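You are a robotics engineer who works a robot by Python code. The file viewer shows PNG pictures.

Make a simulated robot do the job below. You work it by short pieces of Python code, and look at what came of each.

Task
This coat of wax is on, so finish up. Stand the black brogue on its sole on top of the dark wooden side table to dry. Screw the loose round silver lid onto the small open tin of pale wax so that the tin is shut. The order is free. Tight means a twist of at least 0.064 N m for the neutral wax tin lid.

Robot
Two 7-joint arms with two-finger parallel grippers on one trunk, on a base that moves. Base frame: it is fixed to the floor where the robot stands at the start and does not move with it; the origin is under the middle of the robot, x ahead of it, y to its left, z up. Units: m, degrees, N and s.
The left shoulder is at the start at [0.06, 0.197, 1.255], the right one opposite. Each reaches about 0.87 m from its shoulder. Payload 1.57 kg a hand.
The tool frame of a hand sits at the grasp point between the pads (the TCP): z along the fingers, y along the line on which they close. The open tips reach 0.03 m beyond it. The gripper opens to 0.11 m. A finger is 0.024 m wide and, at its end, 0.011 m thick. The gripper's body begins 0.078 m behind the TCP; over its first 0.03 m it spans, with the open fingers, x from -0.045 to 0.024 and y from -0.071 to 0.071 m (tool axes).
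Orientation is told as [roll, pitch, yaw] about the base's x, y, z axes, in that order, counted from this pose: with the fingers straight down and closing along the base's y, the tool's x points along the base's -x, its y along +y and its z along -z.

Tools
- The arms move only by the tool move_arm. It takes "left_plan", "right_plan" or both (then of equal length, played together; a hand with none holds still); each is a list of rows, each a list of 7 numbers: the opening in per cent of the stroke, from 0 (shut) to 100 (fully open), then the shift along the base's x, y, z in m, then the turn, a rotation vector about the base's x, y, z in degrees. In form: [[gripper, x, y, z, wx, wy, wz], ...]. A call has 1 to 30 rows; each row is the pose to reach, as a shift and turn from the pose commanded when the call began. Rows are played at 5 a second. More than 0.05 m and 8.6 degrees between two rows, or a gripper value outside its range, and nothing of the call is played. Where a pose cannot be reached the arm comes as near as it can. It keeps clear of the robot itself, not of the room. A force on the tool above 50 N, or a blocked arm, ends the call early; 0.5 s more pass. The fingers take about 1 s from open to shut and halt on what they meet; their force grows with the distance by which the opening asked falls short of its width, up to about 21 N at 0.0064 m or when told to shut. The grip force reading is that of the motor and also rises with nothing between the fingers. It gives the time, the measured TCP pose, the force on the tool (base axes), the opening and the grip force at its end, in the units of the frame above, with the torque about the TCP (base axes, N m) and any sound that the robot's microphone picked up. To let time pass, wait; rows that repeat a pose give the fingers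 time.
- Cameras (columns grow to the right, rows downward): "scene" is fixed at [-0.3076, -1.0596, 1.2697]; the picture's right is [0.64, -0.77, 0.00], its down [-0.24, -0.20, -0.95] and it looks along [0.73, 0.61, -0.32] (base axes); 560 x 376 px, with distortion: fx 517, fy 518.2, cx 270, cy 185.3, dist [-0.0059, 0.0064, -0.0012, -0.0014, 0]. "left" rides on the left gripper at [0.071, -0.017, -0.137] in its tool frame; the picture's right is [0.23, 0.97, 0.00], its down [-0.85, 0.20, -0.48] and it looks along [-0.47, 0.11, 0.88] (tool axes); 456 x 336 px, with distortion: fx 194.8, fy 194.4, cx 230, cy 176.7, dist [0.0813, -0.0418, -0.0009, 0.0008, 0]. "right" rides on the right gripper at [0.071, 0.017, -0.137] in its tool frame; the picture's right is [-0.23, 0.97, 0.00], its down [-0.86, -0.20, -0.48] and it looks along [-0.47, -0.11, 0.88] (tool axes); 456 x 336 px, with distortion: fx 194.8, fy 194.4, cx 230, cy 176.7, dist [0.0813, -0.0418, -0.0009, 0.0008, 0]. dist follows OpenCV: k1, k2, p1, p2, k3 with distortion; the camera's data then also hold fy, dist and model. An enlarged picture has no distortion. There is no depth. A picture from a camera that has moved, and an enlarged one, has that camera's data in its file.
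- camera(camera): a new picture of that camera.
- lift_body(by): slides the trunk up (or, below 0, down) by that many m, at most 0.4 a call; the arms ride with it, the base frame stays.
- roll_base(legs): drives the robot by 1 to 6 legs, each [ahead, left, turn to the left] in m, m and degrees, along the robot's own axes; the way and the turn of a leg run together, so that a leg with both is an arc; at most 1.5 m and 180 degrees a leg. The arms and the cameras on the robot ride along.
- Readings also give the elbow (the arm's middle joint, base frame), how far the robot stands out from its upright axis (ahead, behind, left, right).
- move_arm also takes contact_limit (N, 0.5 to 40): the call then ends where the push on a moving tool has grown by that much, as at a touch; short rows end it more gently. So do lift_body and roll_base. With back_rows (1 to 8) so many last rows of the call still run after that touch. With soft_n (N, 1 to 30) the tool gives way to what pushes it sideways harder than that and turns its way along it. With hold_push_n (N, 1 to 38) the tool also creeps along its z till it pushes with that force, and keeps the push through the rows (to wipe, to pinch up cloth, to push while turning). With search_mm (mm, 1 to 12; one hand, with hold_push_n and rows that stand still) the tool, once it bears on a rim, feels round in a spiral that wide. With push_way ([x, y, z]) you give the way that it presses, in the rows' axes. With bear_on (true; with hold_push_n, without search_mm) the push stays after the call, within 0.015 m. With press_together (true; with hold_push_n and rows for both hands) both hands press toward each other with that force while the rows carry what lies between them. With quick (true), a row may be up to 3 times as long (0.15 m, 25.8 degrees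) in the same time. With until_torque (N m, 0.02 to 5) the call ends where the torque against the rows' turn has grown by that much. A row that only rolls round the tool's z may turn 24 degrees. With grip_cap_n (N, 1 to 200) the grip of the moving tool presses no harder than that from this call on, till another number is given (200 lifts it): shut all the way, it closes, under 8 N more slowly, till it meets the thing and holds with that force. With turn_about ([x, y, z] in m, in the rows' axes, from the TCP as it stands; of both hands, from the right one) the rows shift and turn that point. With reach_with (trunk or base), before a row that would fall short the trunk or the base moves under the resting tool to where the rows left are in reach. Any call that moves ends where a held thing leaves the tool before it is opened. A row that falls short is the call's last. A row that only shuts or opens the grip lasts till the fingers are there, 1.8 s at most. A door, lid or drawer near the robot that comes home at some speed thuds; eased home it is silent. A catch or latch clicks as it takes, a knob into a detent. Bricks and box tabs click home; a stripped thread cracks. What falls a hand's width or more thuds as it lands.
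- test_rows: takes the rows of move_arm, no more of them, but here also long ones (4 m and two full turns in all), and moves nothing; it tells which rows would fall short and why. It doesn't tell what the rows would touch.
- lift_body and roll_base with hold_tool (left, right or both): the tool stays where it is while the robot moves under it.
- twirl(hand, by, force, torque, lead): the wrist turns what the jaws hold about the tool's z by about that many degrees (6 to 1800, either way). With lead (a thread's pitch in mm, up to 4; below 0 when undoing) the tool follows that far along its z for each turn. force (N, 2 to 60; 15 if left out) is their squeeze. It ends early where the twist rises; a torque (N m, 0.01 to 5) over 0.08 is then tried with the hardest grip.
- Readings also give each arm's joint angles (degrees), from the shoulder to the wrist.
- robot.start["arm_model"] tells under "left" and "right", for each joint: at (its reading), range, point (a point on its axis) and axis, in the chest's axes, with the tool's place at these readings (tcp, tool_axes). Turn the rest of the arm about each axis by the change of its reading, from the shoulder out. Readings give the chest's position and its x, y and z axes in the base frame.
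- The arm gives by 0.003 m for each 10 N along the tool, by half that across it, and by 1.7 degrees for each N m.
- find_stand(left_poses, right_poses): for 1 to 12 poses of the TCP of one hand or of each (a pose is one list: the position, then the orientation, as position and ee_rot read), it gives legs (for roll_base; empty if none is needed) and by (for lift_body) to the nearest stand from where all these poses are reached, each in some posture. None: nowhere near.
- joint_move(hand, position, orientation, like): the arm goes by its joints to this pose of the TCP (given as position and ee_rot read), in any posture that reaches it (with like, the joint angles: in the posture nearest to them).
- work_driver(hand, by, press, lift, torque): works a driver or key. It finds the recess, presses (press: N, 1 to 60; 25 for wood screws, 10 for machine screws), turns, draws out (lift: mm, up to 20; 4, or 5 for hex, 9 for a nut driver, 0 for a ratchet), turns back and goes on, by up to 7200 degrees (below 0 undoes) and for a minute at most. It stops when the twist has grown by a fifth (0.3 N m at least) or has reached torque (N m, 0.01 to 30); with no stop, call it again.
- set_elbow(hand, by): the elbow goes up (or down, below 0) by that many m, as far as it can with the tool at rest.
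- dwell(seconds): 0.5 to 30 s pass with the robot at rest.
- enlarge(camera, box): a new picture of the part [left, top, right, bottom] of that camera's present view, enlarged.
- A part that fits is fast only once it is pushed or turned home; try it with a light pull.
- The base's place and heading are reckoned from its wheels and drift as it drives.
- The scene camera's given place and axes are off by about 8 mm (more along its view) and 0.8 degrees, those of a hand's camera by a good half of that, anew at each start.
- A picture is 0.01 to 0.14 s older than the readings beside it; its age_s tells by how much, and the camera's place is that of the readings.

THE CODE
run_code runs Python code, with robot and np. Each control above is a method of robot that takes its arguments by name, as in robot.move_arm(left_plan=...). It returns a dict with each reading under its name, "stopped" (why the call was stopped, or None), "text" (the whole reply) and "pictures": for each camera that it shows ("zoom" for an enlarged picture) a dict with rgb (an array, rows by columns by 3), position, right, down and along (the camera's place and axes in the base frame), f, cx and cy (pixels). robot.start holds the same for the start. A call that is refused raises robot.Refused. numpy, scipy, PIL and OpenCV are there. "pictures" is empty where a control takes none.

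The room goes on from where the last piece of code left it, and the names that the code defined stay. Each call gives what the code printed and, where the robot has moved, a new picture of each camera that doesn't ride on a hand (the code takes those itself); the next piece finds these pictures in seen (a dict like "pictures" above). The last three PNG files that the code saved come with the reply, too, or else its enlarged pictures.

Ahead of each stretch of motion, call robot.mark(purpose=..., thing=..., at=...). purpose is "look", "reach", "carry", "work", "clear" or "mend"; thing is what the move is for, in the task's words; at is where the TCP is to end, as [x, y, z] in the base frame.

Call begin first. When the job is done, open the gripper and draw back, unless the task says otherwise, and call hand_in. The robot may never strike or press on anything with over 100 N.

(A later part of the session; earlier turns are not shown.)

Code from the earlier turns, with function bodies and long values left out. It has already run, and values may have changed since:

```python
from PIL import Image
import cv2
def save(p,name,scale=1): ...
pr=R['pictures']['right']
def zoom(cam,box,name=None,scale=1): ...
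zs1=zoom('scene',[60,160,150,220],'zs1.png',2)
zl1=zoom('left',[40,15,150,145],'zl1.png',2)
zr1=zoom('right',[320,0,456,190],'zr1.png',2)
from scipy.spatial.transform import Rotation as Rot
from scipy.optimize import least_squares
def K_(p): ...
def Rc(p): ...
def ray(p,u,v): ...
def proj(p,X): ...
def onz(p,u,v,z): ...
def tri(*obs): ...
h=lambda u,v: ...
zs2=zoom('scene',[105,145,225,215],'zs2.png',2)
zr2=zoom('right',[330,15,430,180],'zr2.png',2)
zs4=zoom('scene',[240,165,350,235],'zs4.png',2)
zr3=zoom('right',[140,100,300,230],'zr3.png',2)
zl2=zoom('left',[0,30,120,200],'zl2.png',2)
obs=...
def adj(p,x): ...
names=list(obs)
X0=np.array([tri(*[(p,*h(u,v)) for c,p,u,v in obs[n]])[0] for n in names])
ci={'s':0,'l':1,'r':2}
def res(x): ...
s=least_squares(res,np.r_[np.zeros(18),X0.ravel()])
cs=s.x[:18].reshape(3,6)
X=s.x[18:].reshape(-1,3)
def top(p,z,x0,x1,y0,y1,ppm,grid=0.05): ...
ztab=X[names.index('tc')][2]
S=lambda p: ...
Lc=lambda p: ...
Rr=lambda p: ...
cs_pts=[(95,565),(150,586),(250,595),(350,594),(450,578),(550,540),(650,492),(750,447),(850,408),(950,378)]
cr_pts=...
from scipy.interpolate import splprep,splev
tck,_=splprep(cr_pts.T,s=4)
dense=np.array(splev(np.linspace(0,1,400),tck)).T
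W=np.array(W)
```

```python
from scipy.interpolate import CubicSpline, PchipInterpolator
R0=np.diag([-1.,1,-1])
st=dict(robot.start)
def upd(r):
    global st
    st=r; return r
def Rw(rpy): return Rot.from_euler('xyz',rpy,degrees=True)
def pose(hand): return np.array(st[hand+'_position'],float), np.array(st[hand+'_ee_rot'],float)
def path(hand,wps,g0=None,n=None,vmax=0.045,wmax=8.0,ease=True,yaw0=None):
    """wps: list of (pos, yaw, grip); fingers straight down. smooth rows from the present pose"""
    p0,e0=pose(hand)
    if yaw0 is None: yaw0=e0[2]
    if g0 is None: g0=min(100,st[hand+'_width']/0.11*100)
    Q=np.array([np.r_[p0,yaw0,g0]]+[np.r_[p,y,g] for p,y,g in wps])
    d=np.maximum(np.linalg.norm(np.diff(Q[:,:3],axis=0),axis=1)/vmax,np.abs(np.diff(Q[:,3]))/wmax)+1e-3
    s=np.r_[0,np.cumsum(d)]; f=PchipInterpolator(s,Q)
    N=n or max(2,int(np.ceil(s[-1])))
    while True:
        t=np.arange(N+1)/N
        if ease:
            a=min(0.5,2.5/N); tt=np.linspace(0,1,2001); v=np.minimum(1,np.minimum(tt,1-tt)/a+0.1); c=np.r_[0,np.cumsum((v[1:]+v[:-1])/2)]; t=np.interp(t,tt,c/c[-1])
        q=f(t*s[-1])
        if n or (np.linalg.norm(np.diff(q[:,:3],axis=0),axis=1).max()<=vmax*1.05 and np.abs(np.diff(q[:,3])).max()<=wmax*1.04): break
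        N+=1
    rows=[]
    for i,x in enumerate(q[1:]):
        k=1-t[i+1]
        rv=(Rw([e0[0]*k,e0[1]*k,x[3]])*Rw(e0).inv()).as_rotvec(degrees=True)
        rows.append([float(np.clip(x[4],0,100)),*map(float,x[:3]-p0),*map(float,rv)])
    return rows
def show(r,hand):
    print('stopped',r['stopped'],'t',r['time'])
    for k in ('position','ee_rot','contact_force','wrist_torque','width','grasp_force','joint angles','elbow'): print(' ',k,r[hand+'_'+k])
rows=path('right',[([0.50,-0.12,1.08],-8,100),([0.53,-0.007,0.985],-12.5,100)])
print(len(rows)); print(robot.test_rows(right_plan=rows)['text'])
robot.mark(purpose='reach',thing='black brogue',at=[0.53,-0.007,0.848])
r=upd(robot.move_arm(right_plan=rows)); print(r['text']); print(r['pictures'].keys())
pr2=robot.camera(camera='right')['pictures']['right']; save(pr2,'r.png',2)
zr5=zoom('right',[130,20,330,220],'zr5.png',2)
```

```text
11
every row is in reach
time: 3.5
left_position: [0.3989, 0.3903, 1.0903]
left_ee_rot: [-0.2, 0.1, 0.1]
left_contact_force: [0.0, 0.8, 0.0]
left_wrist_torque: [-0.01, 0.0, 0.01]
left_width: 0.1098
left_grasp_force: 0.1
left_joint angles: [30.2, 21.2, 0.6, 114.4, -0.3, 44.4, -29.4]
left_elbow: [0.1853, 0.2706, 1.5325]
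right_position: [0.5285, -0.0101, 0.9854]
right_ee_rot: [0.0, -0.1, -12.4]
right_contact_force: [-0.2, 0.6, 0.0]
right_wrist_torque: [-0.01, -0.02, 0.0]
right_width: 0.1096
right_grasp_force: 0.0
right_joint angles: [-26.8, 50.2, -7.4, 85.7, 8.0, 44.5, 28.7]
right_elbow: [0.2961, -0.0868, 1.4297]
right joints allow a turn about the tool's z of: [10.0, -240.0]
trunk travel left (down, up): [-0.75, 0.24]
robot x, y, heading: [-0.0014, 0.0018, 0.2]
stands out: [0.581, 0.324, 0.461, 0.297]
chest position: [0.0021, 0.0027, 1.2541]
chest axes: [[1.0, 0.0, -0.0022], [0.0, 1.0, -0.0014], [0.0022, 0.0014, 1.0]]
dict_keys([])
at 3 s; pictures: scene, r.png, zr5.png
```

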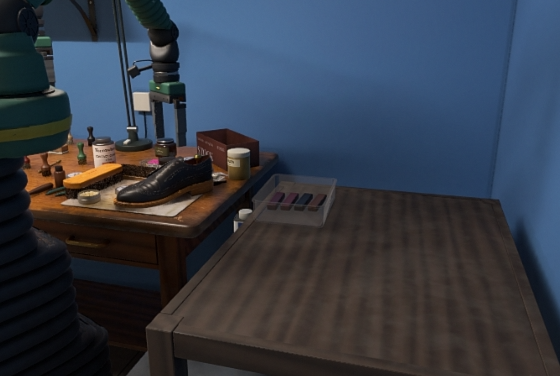

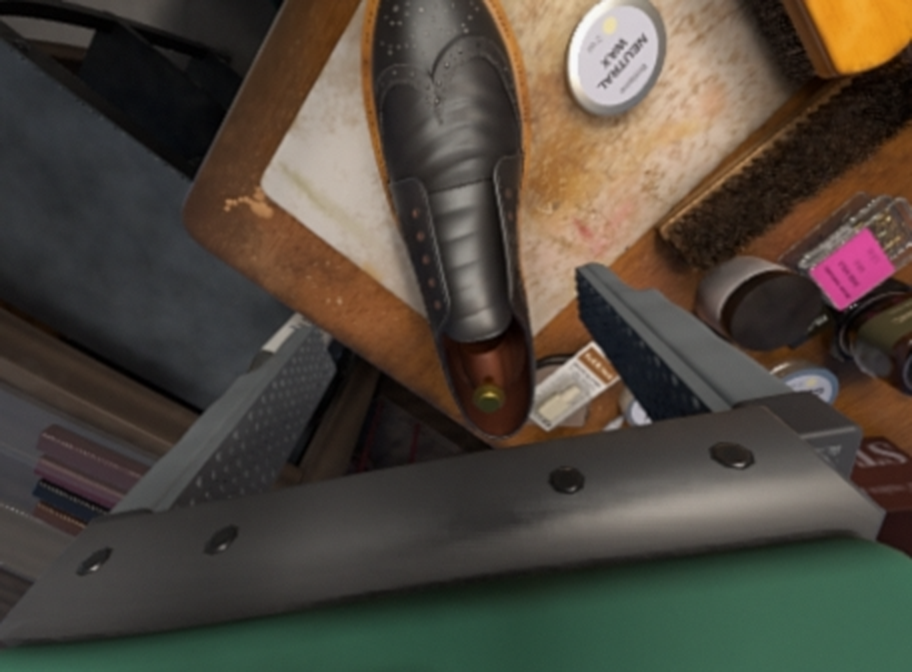

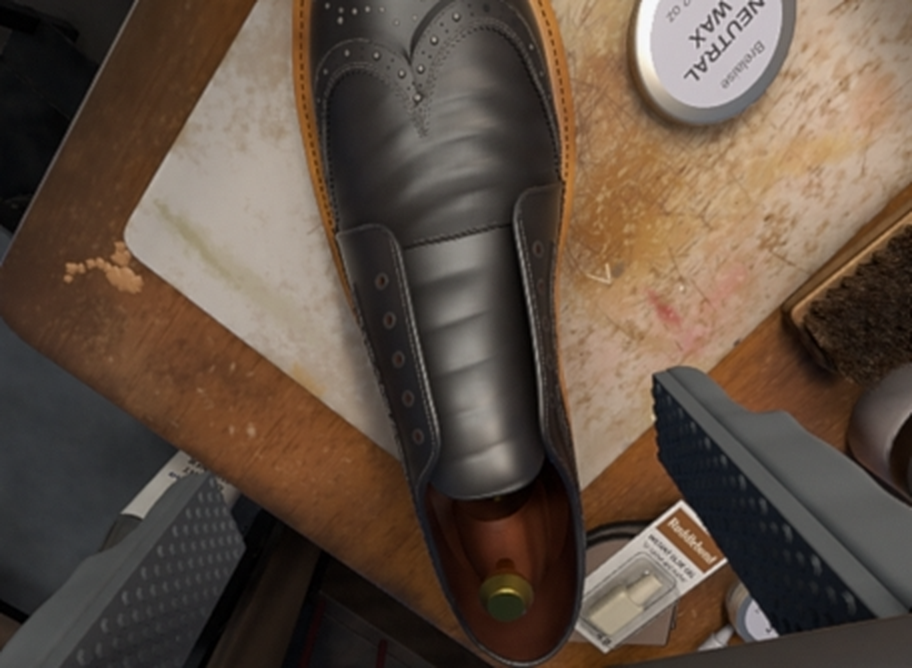

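```python
def adj(p,x):
    q=dict(p); M=Rc(p); M2=Rot.from_rotvec(x[3:]).as_matrix()@M
    q['position']=np.array(p['position'])+M.T@x[:3]
    q['right'],q['down'],q['along']=M2
    return q
obs['knob'].append(('r',zr5,506,603)); obs['wing'].append(('r',zr5,422,138)); obs['matR'].append(('r',zr5,124,238))
obs['e1'].append(('r',zr5,381,280)); obs['e3'].append(('r',zr5,398,358)); obs['e5'].append(('r',zr5,418,436))
obs['le1']=[('r',zr5,538,248),('l',zl2,295,397)]
obs['dot'].append(('r',pr2,609,25))
def bundle():
    global cs,PT
    names=list(obs)
    X0=np.array([tri(*[(p,*h(u,v)) for c,p,u,v in obs[n]])[0] for n in names])
    def res(x):
        cs=x[:18].reshape(3,6); X=x[18:].reshape(-1,3); r=[]
        for i,n in enumerate(names):
            for c,p,u,v in obs[n]:
                r+=list((proj(adj(p,cs[ci[c]]),X[i])[0]-h(u,v))/max(1.0,p['f']/1500))
        for c,p,u,v,P,sg in known: r+=list((proj(adj(p,cs[ci[c]]),P)[0]-h(u,v))/sg)
        r+=list(cs[0,:3]/0.007)+list(cs[0,3:]/np.radians(.55))
        for k in (1,2): r+=list(cs[k,:3]/0.003)+list(cs[k,3:]/np.radians(.3))
        return np.array(r)
    s=least_squares(res,np.r_[np.zeros(18),X0.ravel()],loss='soft_l1')
    cs=s.x[:18].reshape(3,6); PT=dict(zip(names,s.x[18:].reshape(-1,3)))
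    print(cs[:,:3],np.degrees(cs[:,3:]), np.sqrt(np.mean(s.fun**2)))
known=[]
bundle()
for n in PT: print(n,PT[n])
def tool(hand,v,s_=None):
    s_=s_ or st
    return np.array(s_[hand+'_position'])+Rw(s_[hand+'_ee_rot']).as_matrix()@R0@np.array(v,float)
for v in [(0.012,0.055,0.03),(-0.012,0.055,0.03),(0.012,-0.055,0.03),(-0.012,-0.055,0.03)]:
    print(v,proj(zr5,tool('right',v))*2+.5,proj(Rr(zr5),tool('right',v))*2+.5)
im=top(Rr(zr5),0.838,0.40,0.68,-0.13,0.12,3000,0.02)
Image.fromarray(im).save('t1.png')
```

```text
[[-0.0057 -0.001  -0.0021]
 [-0.0007 -0.0004 -0.0026]
 [ 0.0025  0.0007  0.0043]] [[-0.4978  0.0849 -0.2701]
 [ 0.0236  0.0379  0.0694]
 [-0.1007 -0.2485  0.1951]] 0.5589610567724436
knob [ 0.6083 -0.0217  0.9135]
wing [0.4573 0.0176 0.865 ]
matR [ 0.4342 -0.1169  0.8109]
matL [0.306  0.1788 0.811 ]
e1 [ 0.4894 -0.0132  0.8846]
e3 [ 0.5126 -0.0177  0.8976]
e5 [ 0.5367 -0.0218  0.9078]
lid [0.4694 0.1259 0.8239]
dot [0.454  0.1272 0.8225]
tin [0.3627 0.1339 0.8348]
b1n [ 0.5153 -0.3618  0.8745]
b1f [ 0.5966 -0.3239  0.8744]
b4n [ 0.5683 -0.4351  0.8735]
b4f [ 0.6521 -0.4058  0.8731]
tc [ 0.7104 -0.2338  0.8563]
cap [ 0.5778 -0.2264  0.8089]
tg [ 0.6806 -0.2668  0.8558]
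le1 [0.5029 0.0386 0.881 ]
(0.012, 0.055, 0.03) [[644.122  373.9942]] [[636.453 369.548]]
(-0.012, 0.055, 0.03) [[652.4977 457.8611]] [[645.0679 455.7178]]
(0.012, -0.055, 0.03) [[242.3995 462.8697]] [[225.1253 459.2614]]
(-0.012, -0.055, 0.03) [[273.3077 536.4922]] [[257.3546 534.982 ]]
at 3 s; pictures: t1.png
```

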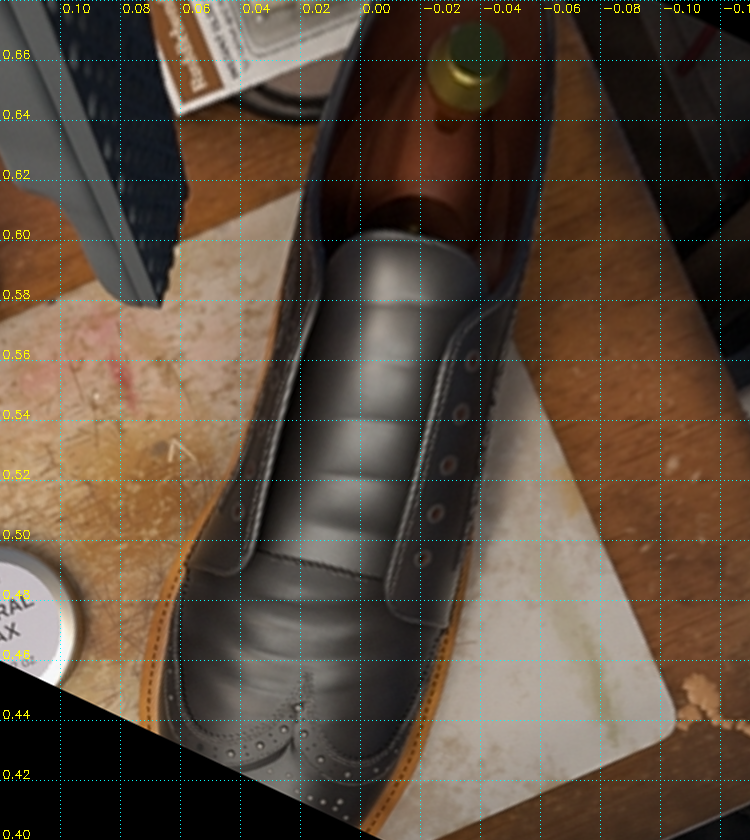

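```python
rows=path('right',[([0.530,-0.002,0.94],-14,100),([0.530,-0.002,0.853],-14,100)],vmax=0.03)
rows+= [[0]+rows[-1][1:]]
print(len(rows))
r=upd(robot.move_arm(right_plan=rows)); show(r,'right')
pr3=robot.camera(camera='right')['pictures']['right']; save(pr3,'r.png',2)
zz=zoom('scene',[105,110,235,215],'zs2.png',2)
```

```text
8
stopped None t 6.4
  position [0.5287, -0.0019, 0.8531]
  ee_rot [0.1, -0.1, -14.1]
  contact_force [-0.2, 0.7, 0.1]
  wrist_torque [0.06, -0.11, 0.04]
  width 0.0862
  grasp_force 20.5
  joint angles [-26.3, 68.8, -5.8, 77.4, 9.7, 33.9, 30.2]
  elbow [0.3336, -0.0678, 1.3336]
at 6 s; pictures: scene, r.png, zs2.png
```

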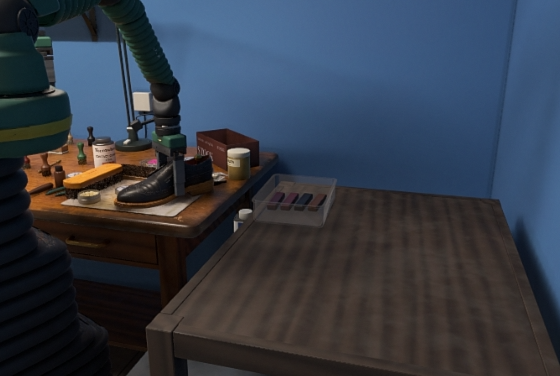

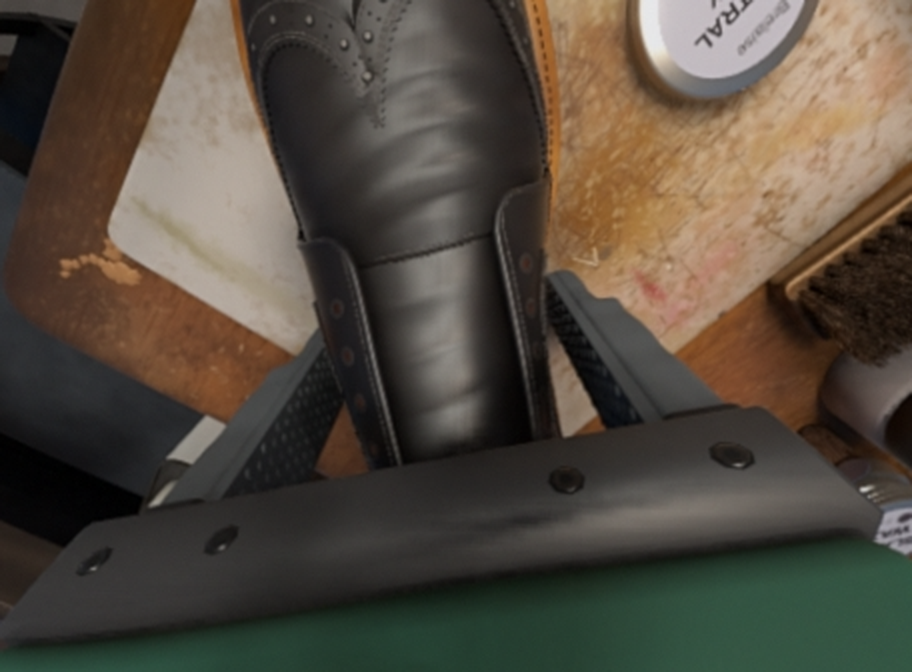

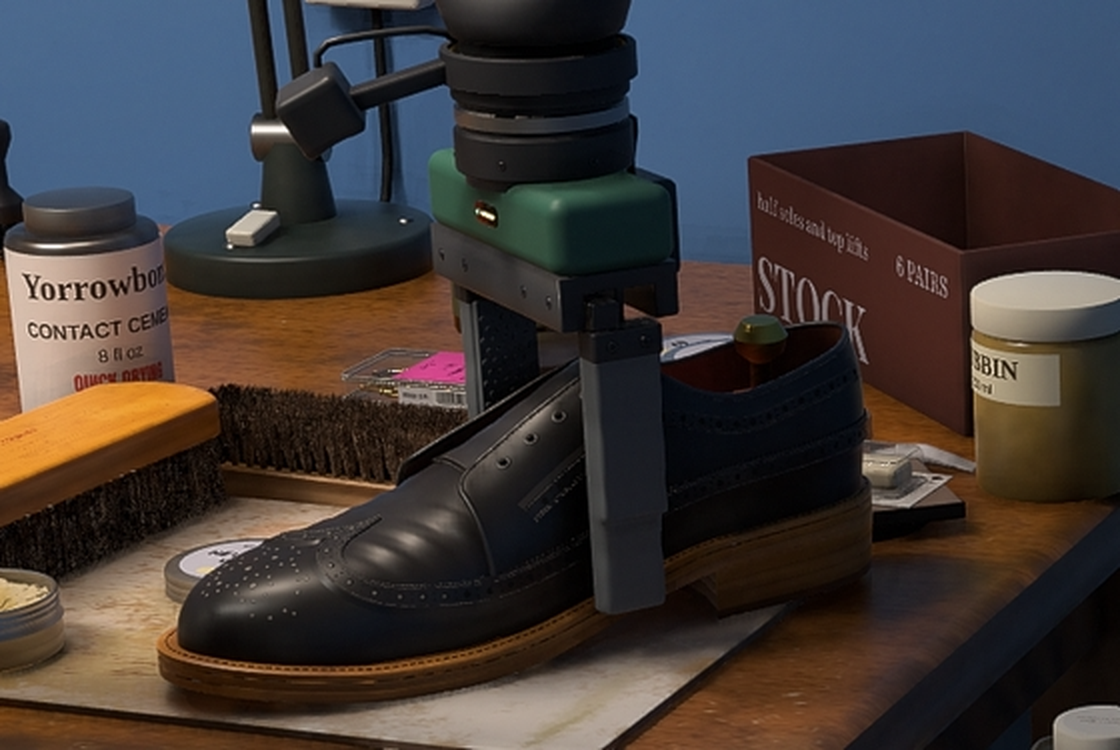

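```python
robot.mark(purpose='carry',thing='black brogue',at=[0.385,-0.62,0.90])
rows=path('right',[([0.5287,-0.0019,0.905],-14,0)],g0=0,n=4)
r=upd(robot.move_arm(right_plan=rows)); show(r,'right')
pr4=robot.camera(camera='right')['pictures']['right']; save(pr4,'r.png',2)
zz2=zoom('scene',[105,110,235,215],'zs2.png',2)
```

```text
stopped None t 7.5
  position [0.5298, -0.0013, 0.9048]
  ee_rot [0.0, -0.2, -14.0]
  contact_force [-0.5, 1.2, -7.5]
  wrist_torque [-0.05, -0.08, 0.01]
  width 0.0861
  grasp_force 21.0
  joint angles [-26.9, 61.0, -6.5, 81.9, 9.2, 37.2, 30.5]
  elbow [0.3176, -0.0696, 1.375]
at 8 s; pictures: scene, r.png, zs2.png
```

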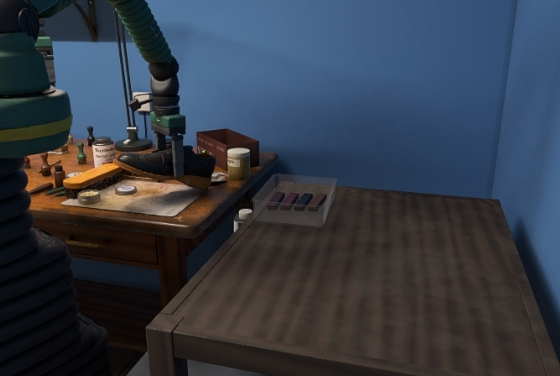

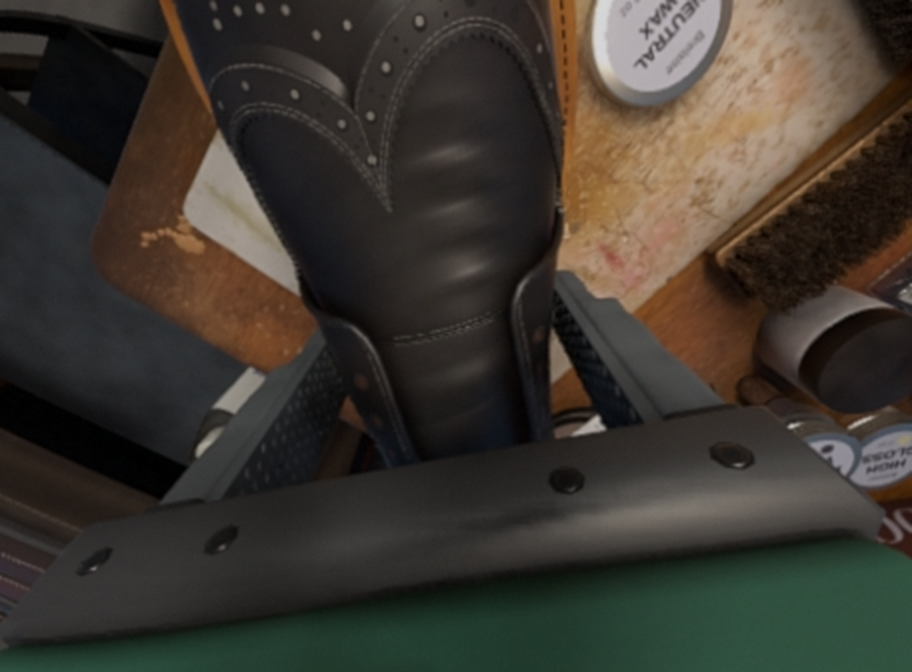

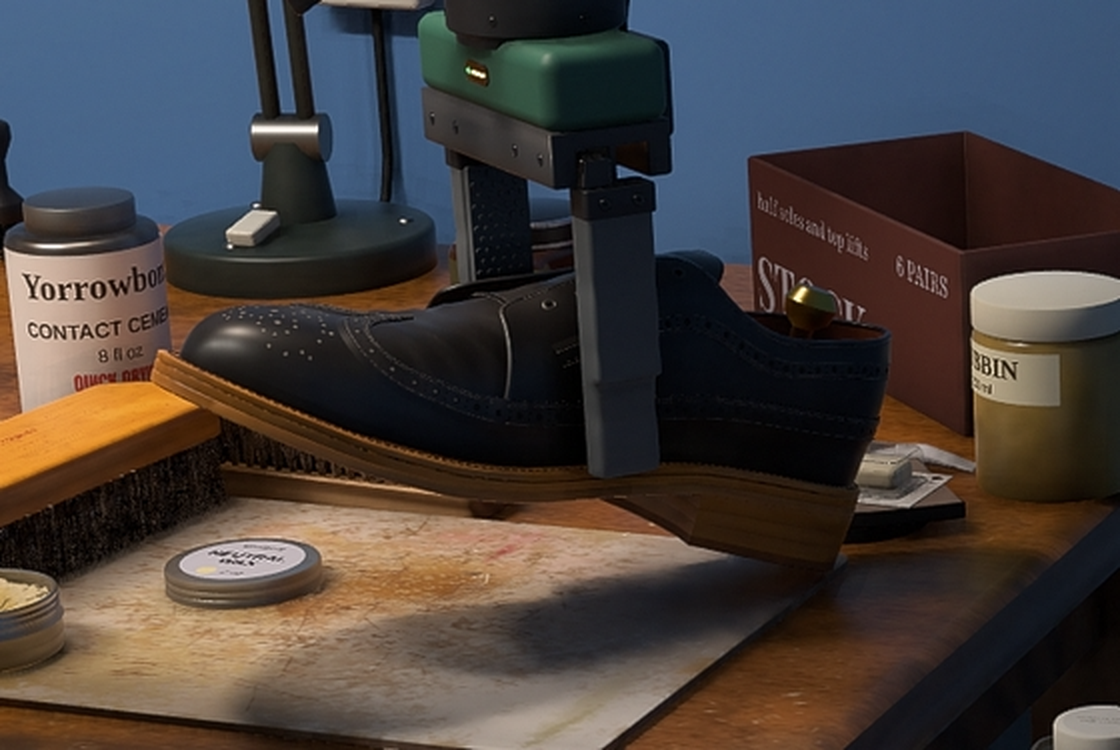

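```python
za=zoom('scene',[160,160,225,205],'za.png',2)
st4=dict(st)
ax=np.array([np.cos(np.radians(-14)),np.sin(np.radians(-14)),0]); sd=np.array([-ax[1],ax[0],0])
T0=np.array([0.5287,-0.0019,0.8531]); T1=np.array(st['right_position'])
def onside(p,u,v,off,T):
    o,r_=ray(p,*h(u,v)); t=((T+off*sd-o)@sd)/(r_@sd); P=o+t*r_; return np.array([(P-T)@ax,P[2]-T[2]])
pairs=[((760,323),(815,290),0.0),((381,518),(412,319),0.0),((718,612),(693,541),-0.037),((462,470),(503,305),-0.017),((228,620),(298,353),-0.012)]
A=np.array([onside(S(zz),*a,o,T0) for a,b,o in pairs]); B=np.array([onside(S(zz2),*b,o,T1) for a,b,o in pairs])
print(A,B)
def fit(A,B):
    a=A-A.mean(0);b=B-B.mean(0); th=np.arctan2((a[:,0]*b[:,1]-a[:,1]*b[:,0]).sum(),(a*b).sum())
    Rm=np.array([[np.cos(th),-np.sin(th)],[np.sin(th),np.cos(th)]]); t=B.mean(0)-Rm@A.mean(0)
    return th,Rm,t,np.linalg.solve(np.eye(2)-Rm,t),A@Rm.T+t-B
th,Rm,t,piv,e=fit(A[:4],B[:4]); print(np.degrees(th),piv,e)
print('tip before',onside(S(zz),598,612,-0.045,T0),'after',onside(S(zz2),590,476,-0.045,T1))
print('heel back bottom before',onside(S(zz),868,572,-0.012,T0),'after',onside(S(zz2),835,567,-0.012,T1), 'mat rel', 0.809-T1[2])
```

```text
[[ 0.0833  0.0598]
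 [-0.0741  0.0117]
 [ 0.0402 -0.0378]
 [-0.0489  0.0294]
 [-0.1382 -0.0106]] [[ 0.1072  0.0171]
 [-0.0569  0.0314]
 [ 0.031  -0.06  ]
 [-0.029   0.0358]
 [-0.1047  0.0292]]
-21.556560170915102 [-0.0189 -0.0231] [[-0.0006 -0.0007]
 [-0.0006 -0.0018]
 [-0.0003  0.0015]
 [ 0.0016  0.001 ]]
tip before [-0.0123 -0.0246] after [-0.0125 -0.0247]
heel back bottom before [ 0.1191 -0.0445] after [ 0.1041 -0.0915] mat rel -0.0958
at 8 s; pictures: za.png
```

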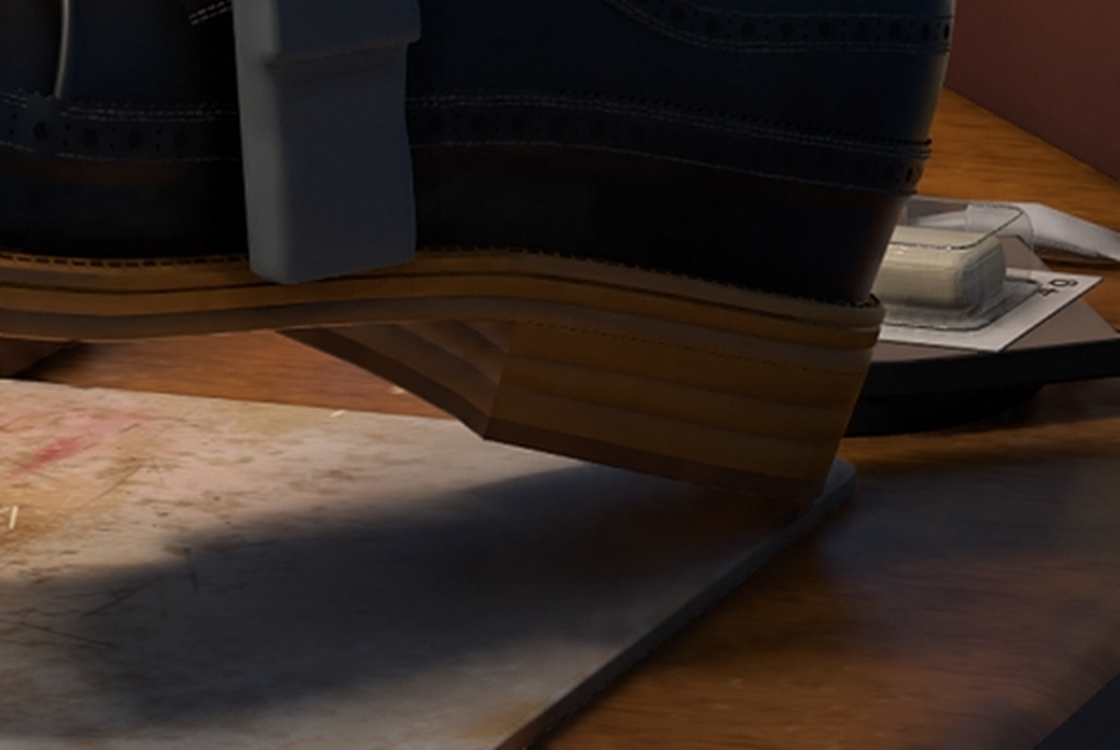

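```python
def curve(pa,A_,pb,B_,zr=(0.81,0.92)):
    B_=np.array(B_,float); tck,_=splprep(B_.T,s=2,k=min(3,len(B_)-1)); dense=np.array(splev(np.linspace(0,1,500),tck)).T
    out=[]
    for u,v in A_:
        c=[tri((pa,*h(u,v)),(pb,*h(*d))) for d in dense[::2]]
        best=min(c,key=lambda t:t[1][0]+(0 if zr[0]<t[0][2]<zr[1] else 1)); P=best[0]
        out.append(P); print('  a %.4f s %.4f z %.4f'%((P-T0)@ax,(P-T0)@sd,P[2]),best[1])
    return np.array(out)
print('R welt'); W=curve(S(zs2),cs_pts[4:],Rr(zr2),cr_pts)
def gam(p,box,sc,name):
    im=(255*(p['rgb']/255.)**0.5).astype('u1'); im=cv2.resize(im,None,fx=2,fy=2,interpolation=cv2.INTER_CUBIC)
    x0,y0,x1,y1=box; c=cv2.resize(im[y0:y1,x0:x1],None,fx=sc,fy=sc,interpolation=cv2.INTER_CUBIC)
    for x in range((x0//50+1)*50,x1,50): cv2.line(c,(int((x-x0)*sc),0),(int((x-x0)*sc),8),(255,255,0)); cv2.putText(c,str(x),(int((x-x0)*sc)-12,22),0,.45,(255,255,0),1)
    for y in range((y0//50+1)*50,y1,50): cv2.line(c,(0,int((y-y0)*sc)),(8,int((y-y0)*sc)),(255,255,0)); cv2.putText(c,str(y),(10,int((y-y0)*sc)+5),0,.45,(255,255,0),1)
    Image.fromarray(c).save(name)
# the shoe's sides, unrolled on planes, as the three standing cameras saw them
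def plane(p,off,a0=-0.08,a1=0.14,z0=0.80,z1=0.93,ppm=4000):
    aa=a0+np.arange(int((a1-a0)*ppm))/ppm; zz_=z1-np.arange(int((z1-z0)*ppm))/ppm
    AA,ZZ=np.meshgrid(aa,zz_); P=np.array([T0[0],T0[1],0])+AA.reshape(-1,1)*ax+off*sd+ZZ.reshape(-1,1)*np.array([0,0,1.])
    Xc=(P-p['position'])@Rc(p).T; u=Xc[:,0]/Xc[:,2]*p['f']+p['cx']; v=Xc[:,1]/Xc[:,2]*p['f']+p['cy']
    im=cv2.remap((255*(p['rgb']/255.)**0.5).astype('u1'),u.reshape(AA.shape).astype('f4'),v.reshape(AA.shape).astype('f4'),cv2.INTER_CUBIC)
    for a in np.arange(a0,a1,0.02): c=int(round((a-a0)*ppm)); im[::4,c]=(0,255,255); cv2.putText(im,'%.2f'%a,(c+2,12),0,.4,(255,255,0),1)
    for z in np.arange(z0+0.01,z1,0.02): c=int(round((z1-z)*ppm)); im[c,::4]=(0,255,255); cv2.putText(im,'%.2f'%z,(2,c-2),0,.4,(255,255,0),1)
    return im
Image.fromarray(np.vstack([plane(S(zs2),-0.032),plane(Rr(zr2),-0.032)])).save('t1.png')
Image.fromarray(np.vstack([plane(Lc(zl2),0.034),plane(S(zs2),0)])).save('t2.png')
```

```text
R welt
  a -0.0763 s -0.0492 z 0.8264 [0.0002, 0.0002]
  a -0.0470 s -0.0508 z 0.8316 [0.0001, 0.0001]
  a -0.0146 s -0.0478 z 0.8381 [0.0002, 0.0002]
  a 0.0191 s -0.0420 z 0.8431 [0.0002, 0.0002]
  a 0.0561 s -0.0336 z 0.8455 [0.0002, 0.0002]
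  a 0.0974 s -0.0184 z 0.8429 [0.0002, 0.0002]
Traceback (most recent call last):
  File "code13", line 25, in <module>
    Image.fromarray(np.vstack([plane(S(zs2),-0.032),plane(Rr(zr2),-0.032)])).save('t1.png')
                               ~~~~~^^^^^^^^^^^^^^^
  File "code13", line 22, in plane
    for a in np.arange(a0,a1,0.02): c=int(round((a-a0)*ppm)); im[::4,c]=(0,255,255); cv2.putText(im,'%.2f'%a,(c+2,12),0,.4,(255,255,0),1)
                                                              ~~^^^^^^^
IndexError: index 880 is out of bounds for axis 1 with size 880
at 8 s; pictures: none, as the robot has not moved
```

```python
def plane(p,off,a0=-0.08,a1=0.14,z0=0.80,z1=0.93,ppm=4000):
    aa=a0+np.arange(int((a1-a0)*ppm)+3)/ppm; zz_=z1-np.arange(int((z1-z0)*ppm)+3)/ppm
    AA,ZZ=np.meshgrid(aa,zz_); P=np.array([T0[0],T0[1],0])+AA.reshape(-1,1)*ax+off*sd+ZZ.reshape(-1,1)*np.array([0,0,1.])
    Xc=(P-p['position'])@Rc(p).T; u=Xc[:,0]/Xc[:,2]*p['f']+p['cx']; v=Xc[:,1]/Xc[:,2]*p['f']+p['cy']
    im=cv2.remap((255*(p['rgb']/255.)**0.5).astype('u1'),u.reshape(AA.shape).astype('f4'),v.reshape(AA.shape).astype('f4'),cv2.INTER_CUBIC)
    for a in np.arange(a0,a1,0.02): c=int(round((a-a0)*ppm)); im[::4,c]=(0,255,255); cv2.putText(im,'%.2f'%a,(c+2,12),0,.4,(255,255,0),1)
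    for z in np.arange(z0+0.01,z1,0.02): c=int(round((z1-z)*ppm)); im[c,::4]=(0,255,255); cv2.putText(im,'%.2f'%z,(2,c-2),0,.4,(255,255,0),1)
    return im
Image.fromarray(np.vstack([plane(S(zs2),-0.036),plane(Rr(zr2),-0.036)])).save('t1.png')
Image.fromarray(np.vstack([plane(Lc(zl2),0.034),plane(S(zs2),0)])).save('t2.png')
```

```text
at 8 s; pictures: t1.png, t2.png
```

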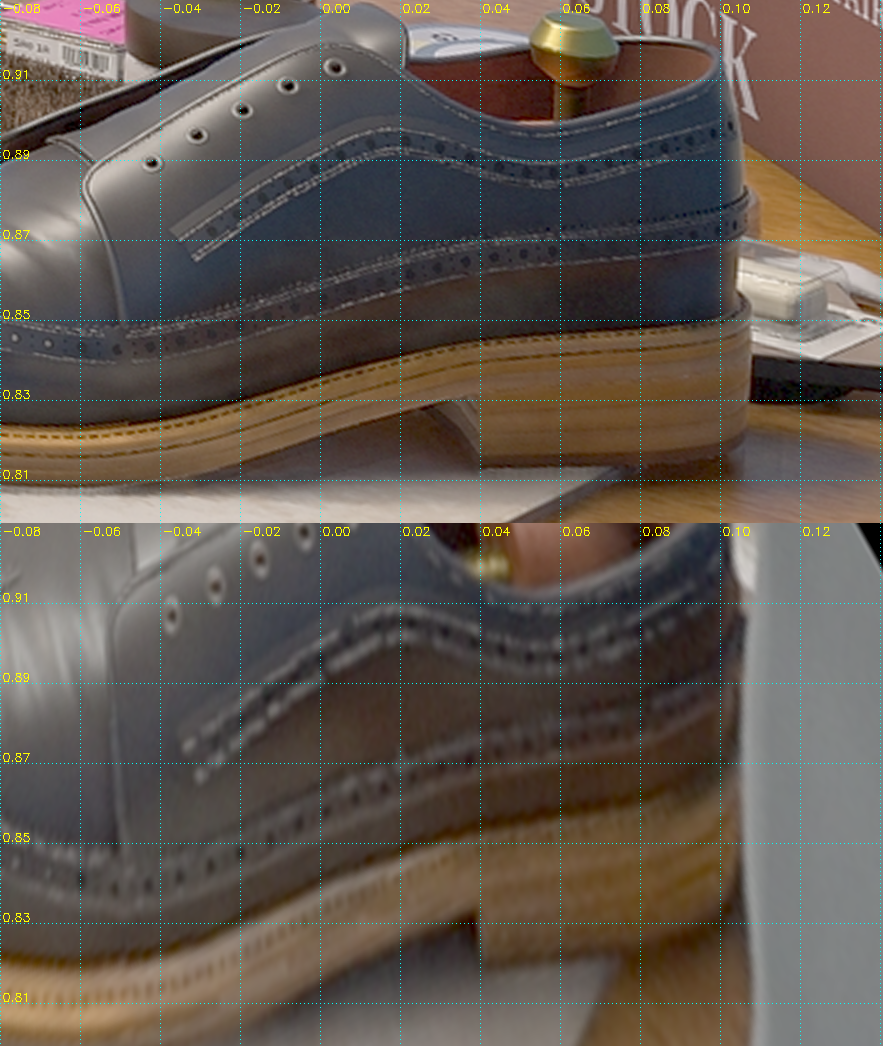

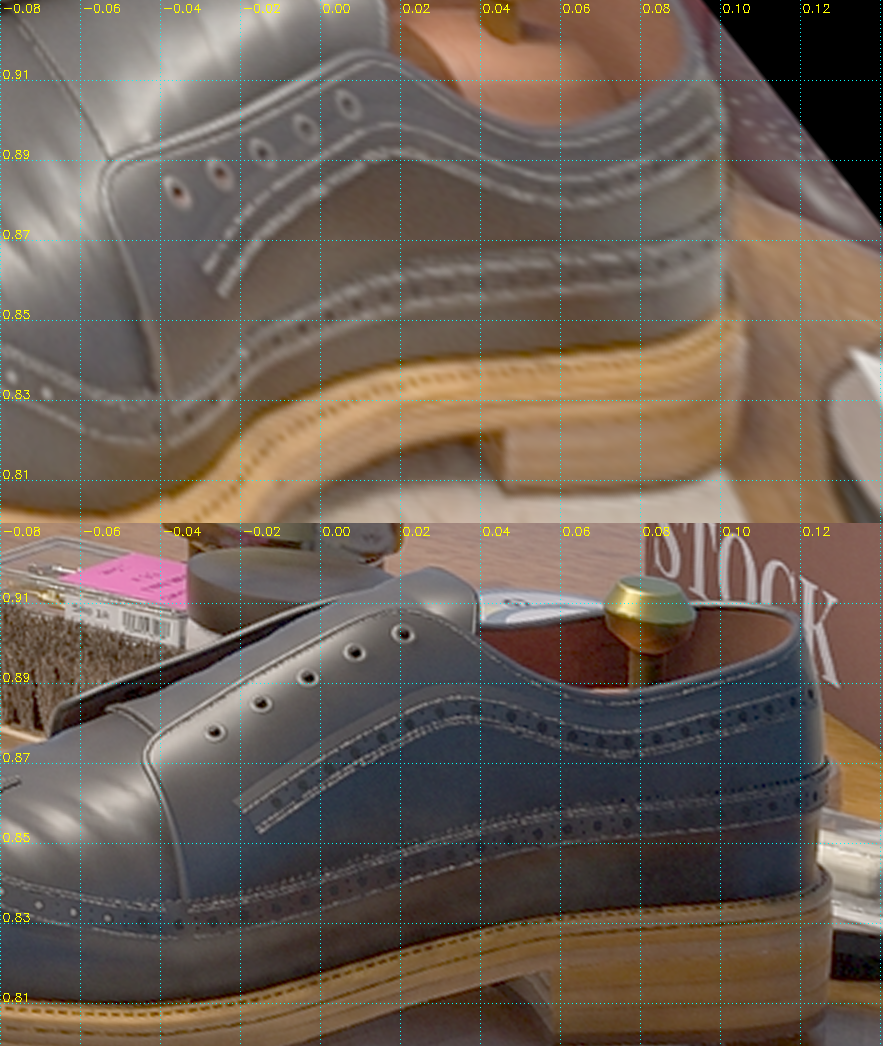

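```python
robot.mark(purpose='mend',thing='black brogue',at=[0.529,0.001,0.875])
wps=[]
for dz in (0.026,0.0):
    hh=0.025+dz; da=np.sqrt(0.137**2-0.077**2)-np.sqrt(0.137**2-hh**2)
    wps.append((np.r_[T1[:2]+da*ax[:2],0.853+dz],-14,0))
print(wps)
rows=path('right',wps,g0=0,n=6)
rows+=[[92]+rows[-1][1:]]
r=upd(robot.move_arm(right_plan=rows)); show(r,'right')
pr5=robot.camera(camera='right')['pictures']['right']; save(pr5,'r.png',2)
zz3=zoom('scene',[105,110,235,215],'zs2.png',2)
```

```text
[(array([0.5164, 0.002 , 0.879 ]), -14, 0), (array([0.509 , 0.0039, 0.853 ]), -14, 0)]
stopped None t 10.3
  position [0.5099, 0.0042, 0.8527]
  ee_rot [0.1, 0.6, -14.0]
  contact_force [0.2, -0.4, 0.4]
  wrist_torque [0.01, 0.0, 0.06]
  width 0.1015
  grasp_force 0.0
  joint angles [-26.7, 66.8, -4.1, 81.7, 7.9, 31.9, 32.3]
  elbow [0.3299, -0.0646, 1.3443]
at 10 s; pictures: scene, r.png, zs2.png
```

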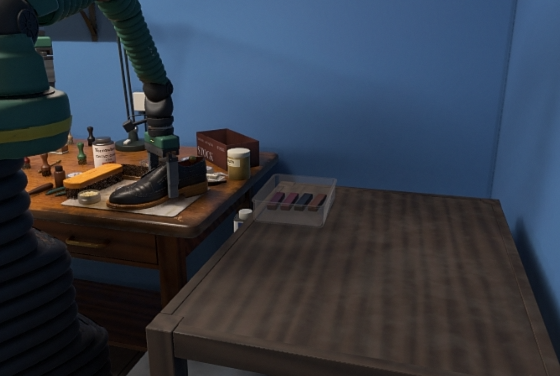

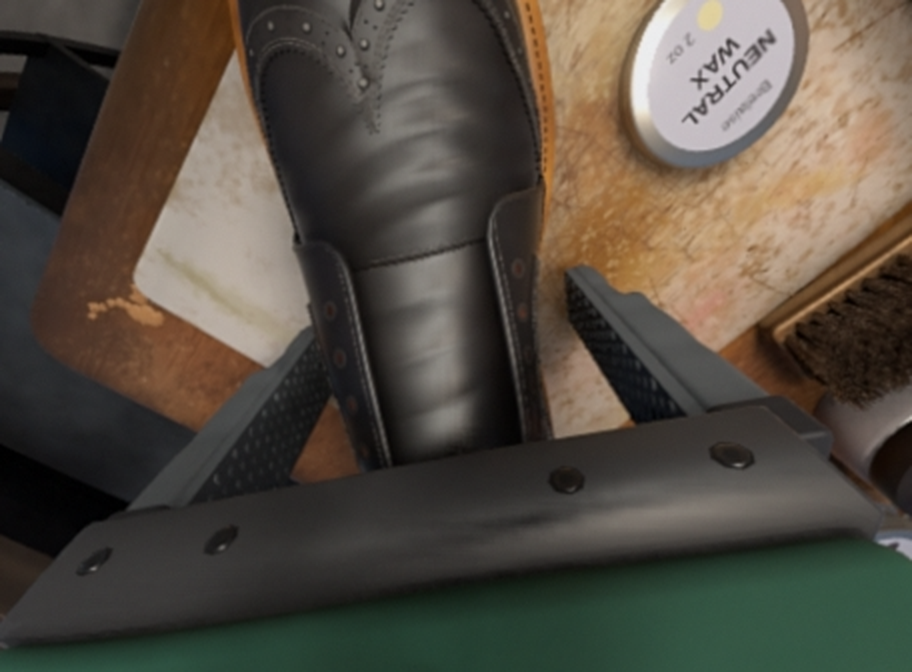

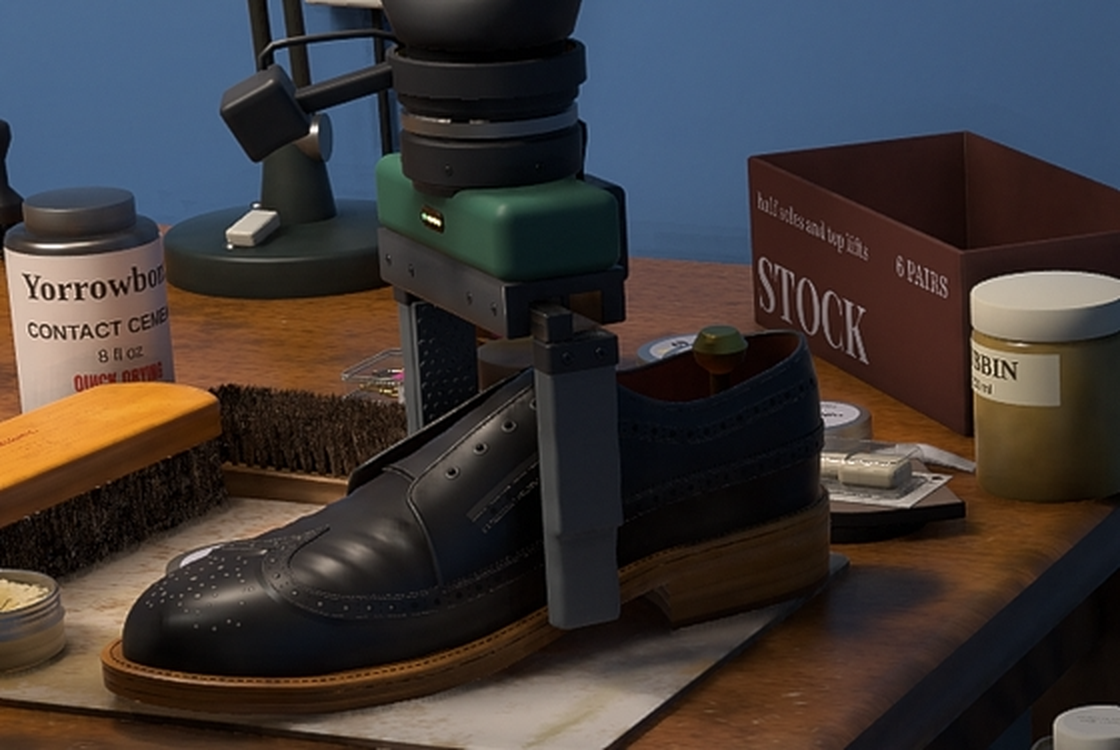

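```python
p,_=pose('right'); G=p+0.022*ax+np.array([0,0,0.023]); print(G)
rows=path('right',[(G,-12,84)],n=3)
rows+=[[0]+rows[-1][1:]]
r=upd(robot.move_arm(right_plan=rows)); show(r,'right'); T2=np.array(r['right_position'])
zz4=zoom('scene',[105,110,235,215])
pr6=robot.camera(camera='right')['pictures']['right']
if 0.05<r['right_width']<0.085:
    robot.mark(purpose='carry',thing='black brogue',at=[0.395,-0.62,0.922])
    rows=path('right',[(T2+[0,0,0.03],-12,0)],g0=0,n=3)
    r=upd(robot.move_arm(right_plan=rows)); show(r,'right')
pr7=robot.camera(camera='right')['pictures']['right']; save(pr7,'r.png',2)
zz5=zoom('scene',[105,110,235,215],'zs2.png',2)
```

```text
[ 0.5312 -0.0011  0.8757]
stopped None t 12.3
  position [0.5311, -0.0016, 0.8758]
  ee_rot [-0.5, -0.3, -12.0]
  contact_force [-0.2, -0.2, 2.9]
  wrist_torque [-0.47, 0.09, -0.02]
  width 0.0675
  grasp_force 20.5
  joint angles [-26.0, 65.4, -4.8, 78.7, 6.5, 36.1, 30.8]
  elbow [0.3289, -0.0708, 1.3482]
stopped None t 13.9
  position [0.5283, -0.0001, 0.9055]
  ee_rot [0.3, 0.0, -11.9]
  contact_force [-1.0, -0.5, -9.1]
  wrist_torque [-0.04, -0.17, 0.01]
  width 0.0675
  grasp_force 21.2
  joint angles [-25.3, 60.5, -4.2, 82.1, 6.7, 37.2, 29.9]
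  elbow [0.3191, -0.0792, 1.376]
at 14 s; pictures: scene, r.png, zs2.png
```

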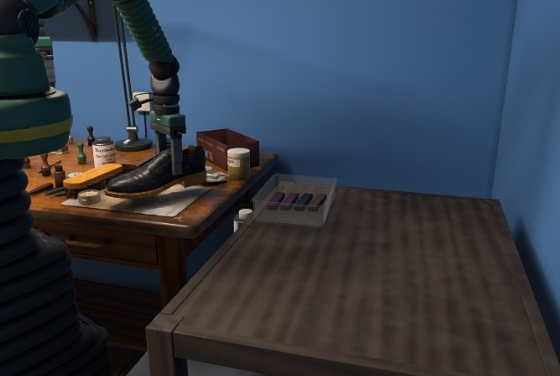

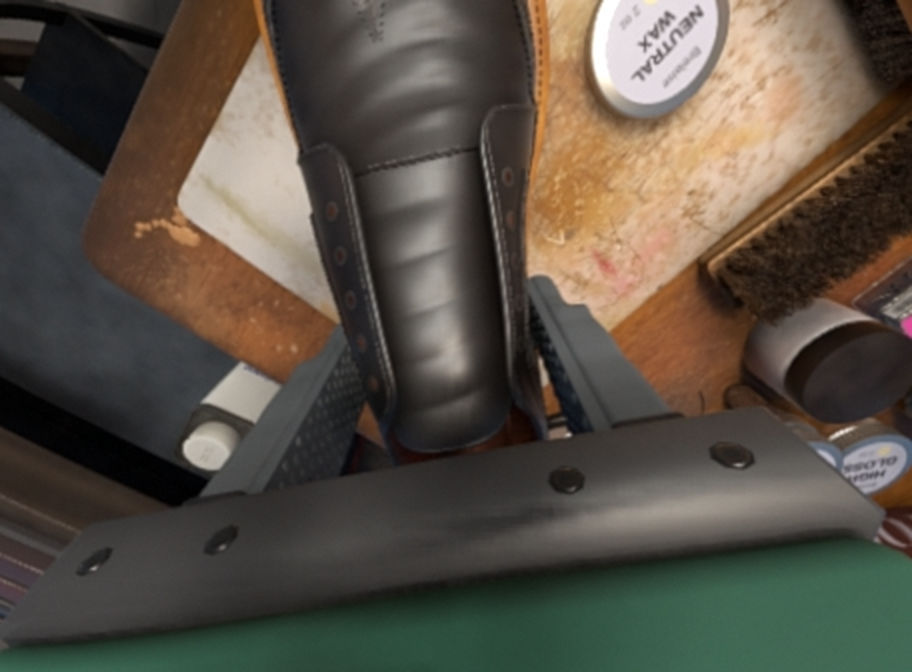

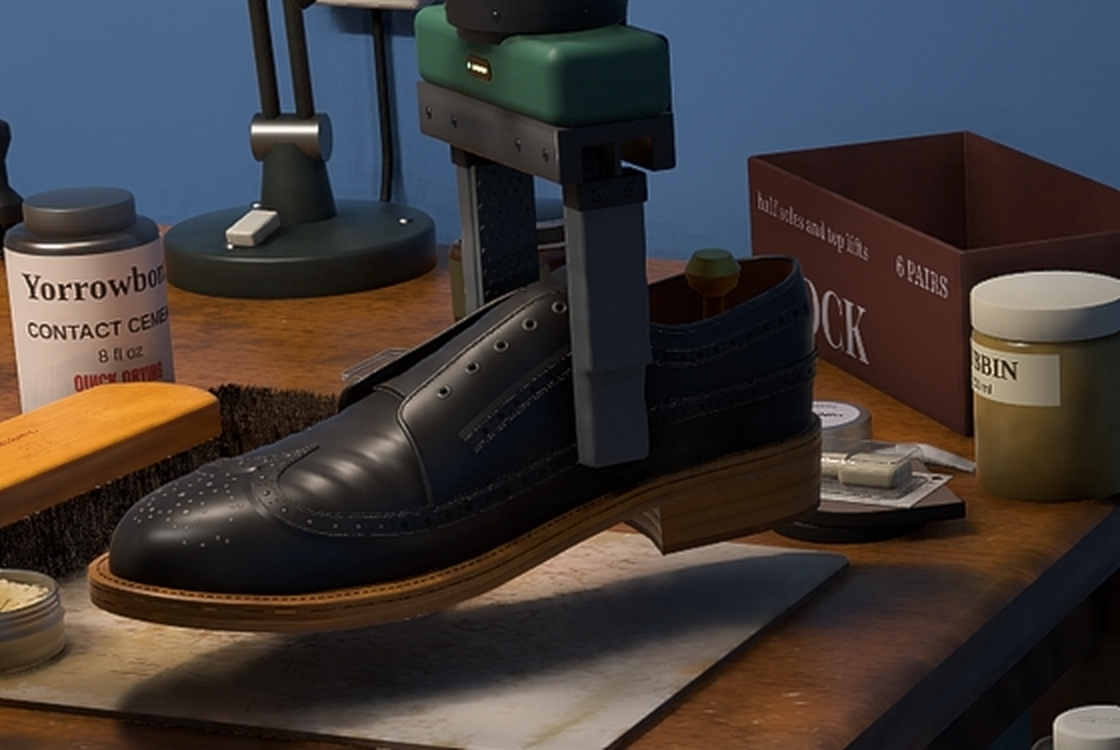

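```python
wps=[([0.52,-0.035,0.98],-12,0),([0.475,-0.22,1.03],-14,0),([0.425,-0.46,1.03],-18,0),([0.397,-0.605,0.99],-20,0),([0.395,-0.62,0.942],-20,0)]
rows=path('right',wps,g0=0,vmax=0.036)
print(len(rows)); t=robot.test_rows(right_plan=rows); print(t['text'])
if 'every row is in reach' in t['text']:
    r=upd(robot.move_arm(right_plan=rows)); print(r['text'])
    pr8=robot.camera(camera='right')['pictures']['right']; save(pr8,'r.png',2)
    zz6=zoom('scene',[230,130,490,304],'zs2.png',2)
```

```text
25
every row is in reach
time: 20.1
left_position: [0.4, 0.3875, 1.0913]
left_ee_rot: [0.0, 0.1, 0.1]
left_contact_force: [0.8, -0.3, -0.6]
left_wrist_torque: [0.01, -0.07, -0.03]
left_width: 0.1098
left_grasp_force: 0.2
left_joint angles: [30.4, 21.1, 0.6, 114.2, -0.3, 44.7, -29.6]
left_elbow: [0.1831, 0.2714, 1.5279]
right_position: [0.3964, -0.621, 0.9424]
right_ee_rot: [0.3, 0.0, -20.4]
right_contact_force: [0.4, -0.4, -9.0]
right_wrist_torque: [-0.07, -0.15, 0.0]
right_width: 0.0675
right_grasp_force: 21.4
right_joint angles: [47.3, 60.6, -7.4, 73.0, 9.2, 46.9, -36.8]
right_elbow: [0.2539, -0.4097, 1.3761]
right joints allow a turn about the tool's z of: [230.0, -170.0]
trunk travel left (down, up): [-0.75, 0.24]
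robot x, y, heading: [-0.0014, 0.0018, 0.2]
stands out: [0.455, 0.323, 0.458, 0.682]
chest position: [0.0028, -0.0023, 1.2513]
chest axes: [[1.0, 0.0, -0.0027], [0.0, 1.0, 0.0023], [0.0027, -0.0023, 1.0]]
at 20 s; pictures: scene, r.png, zs2.png
```

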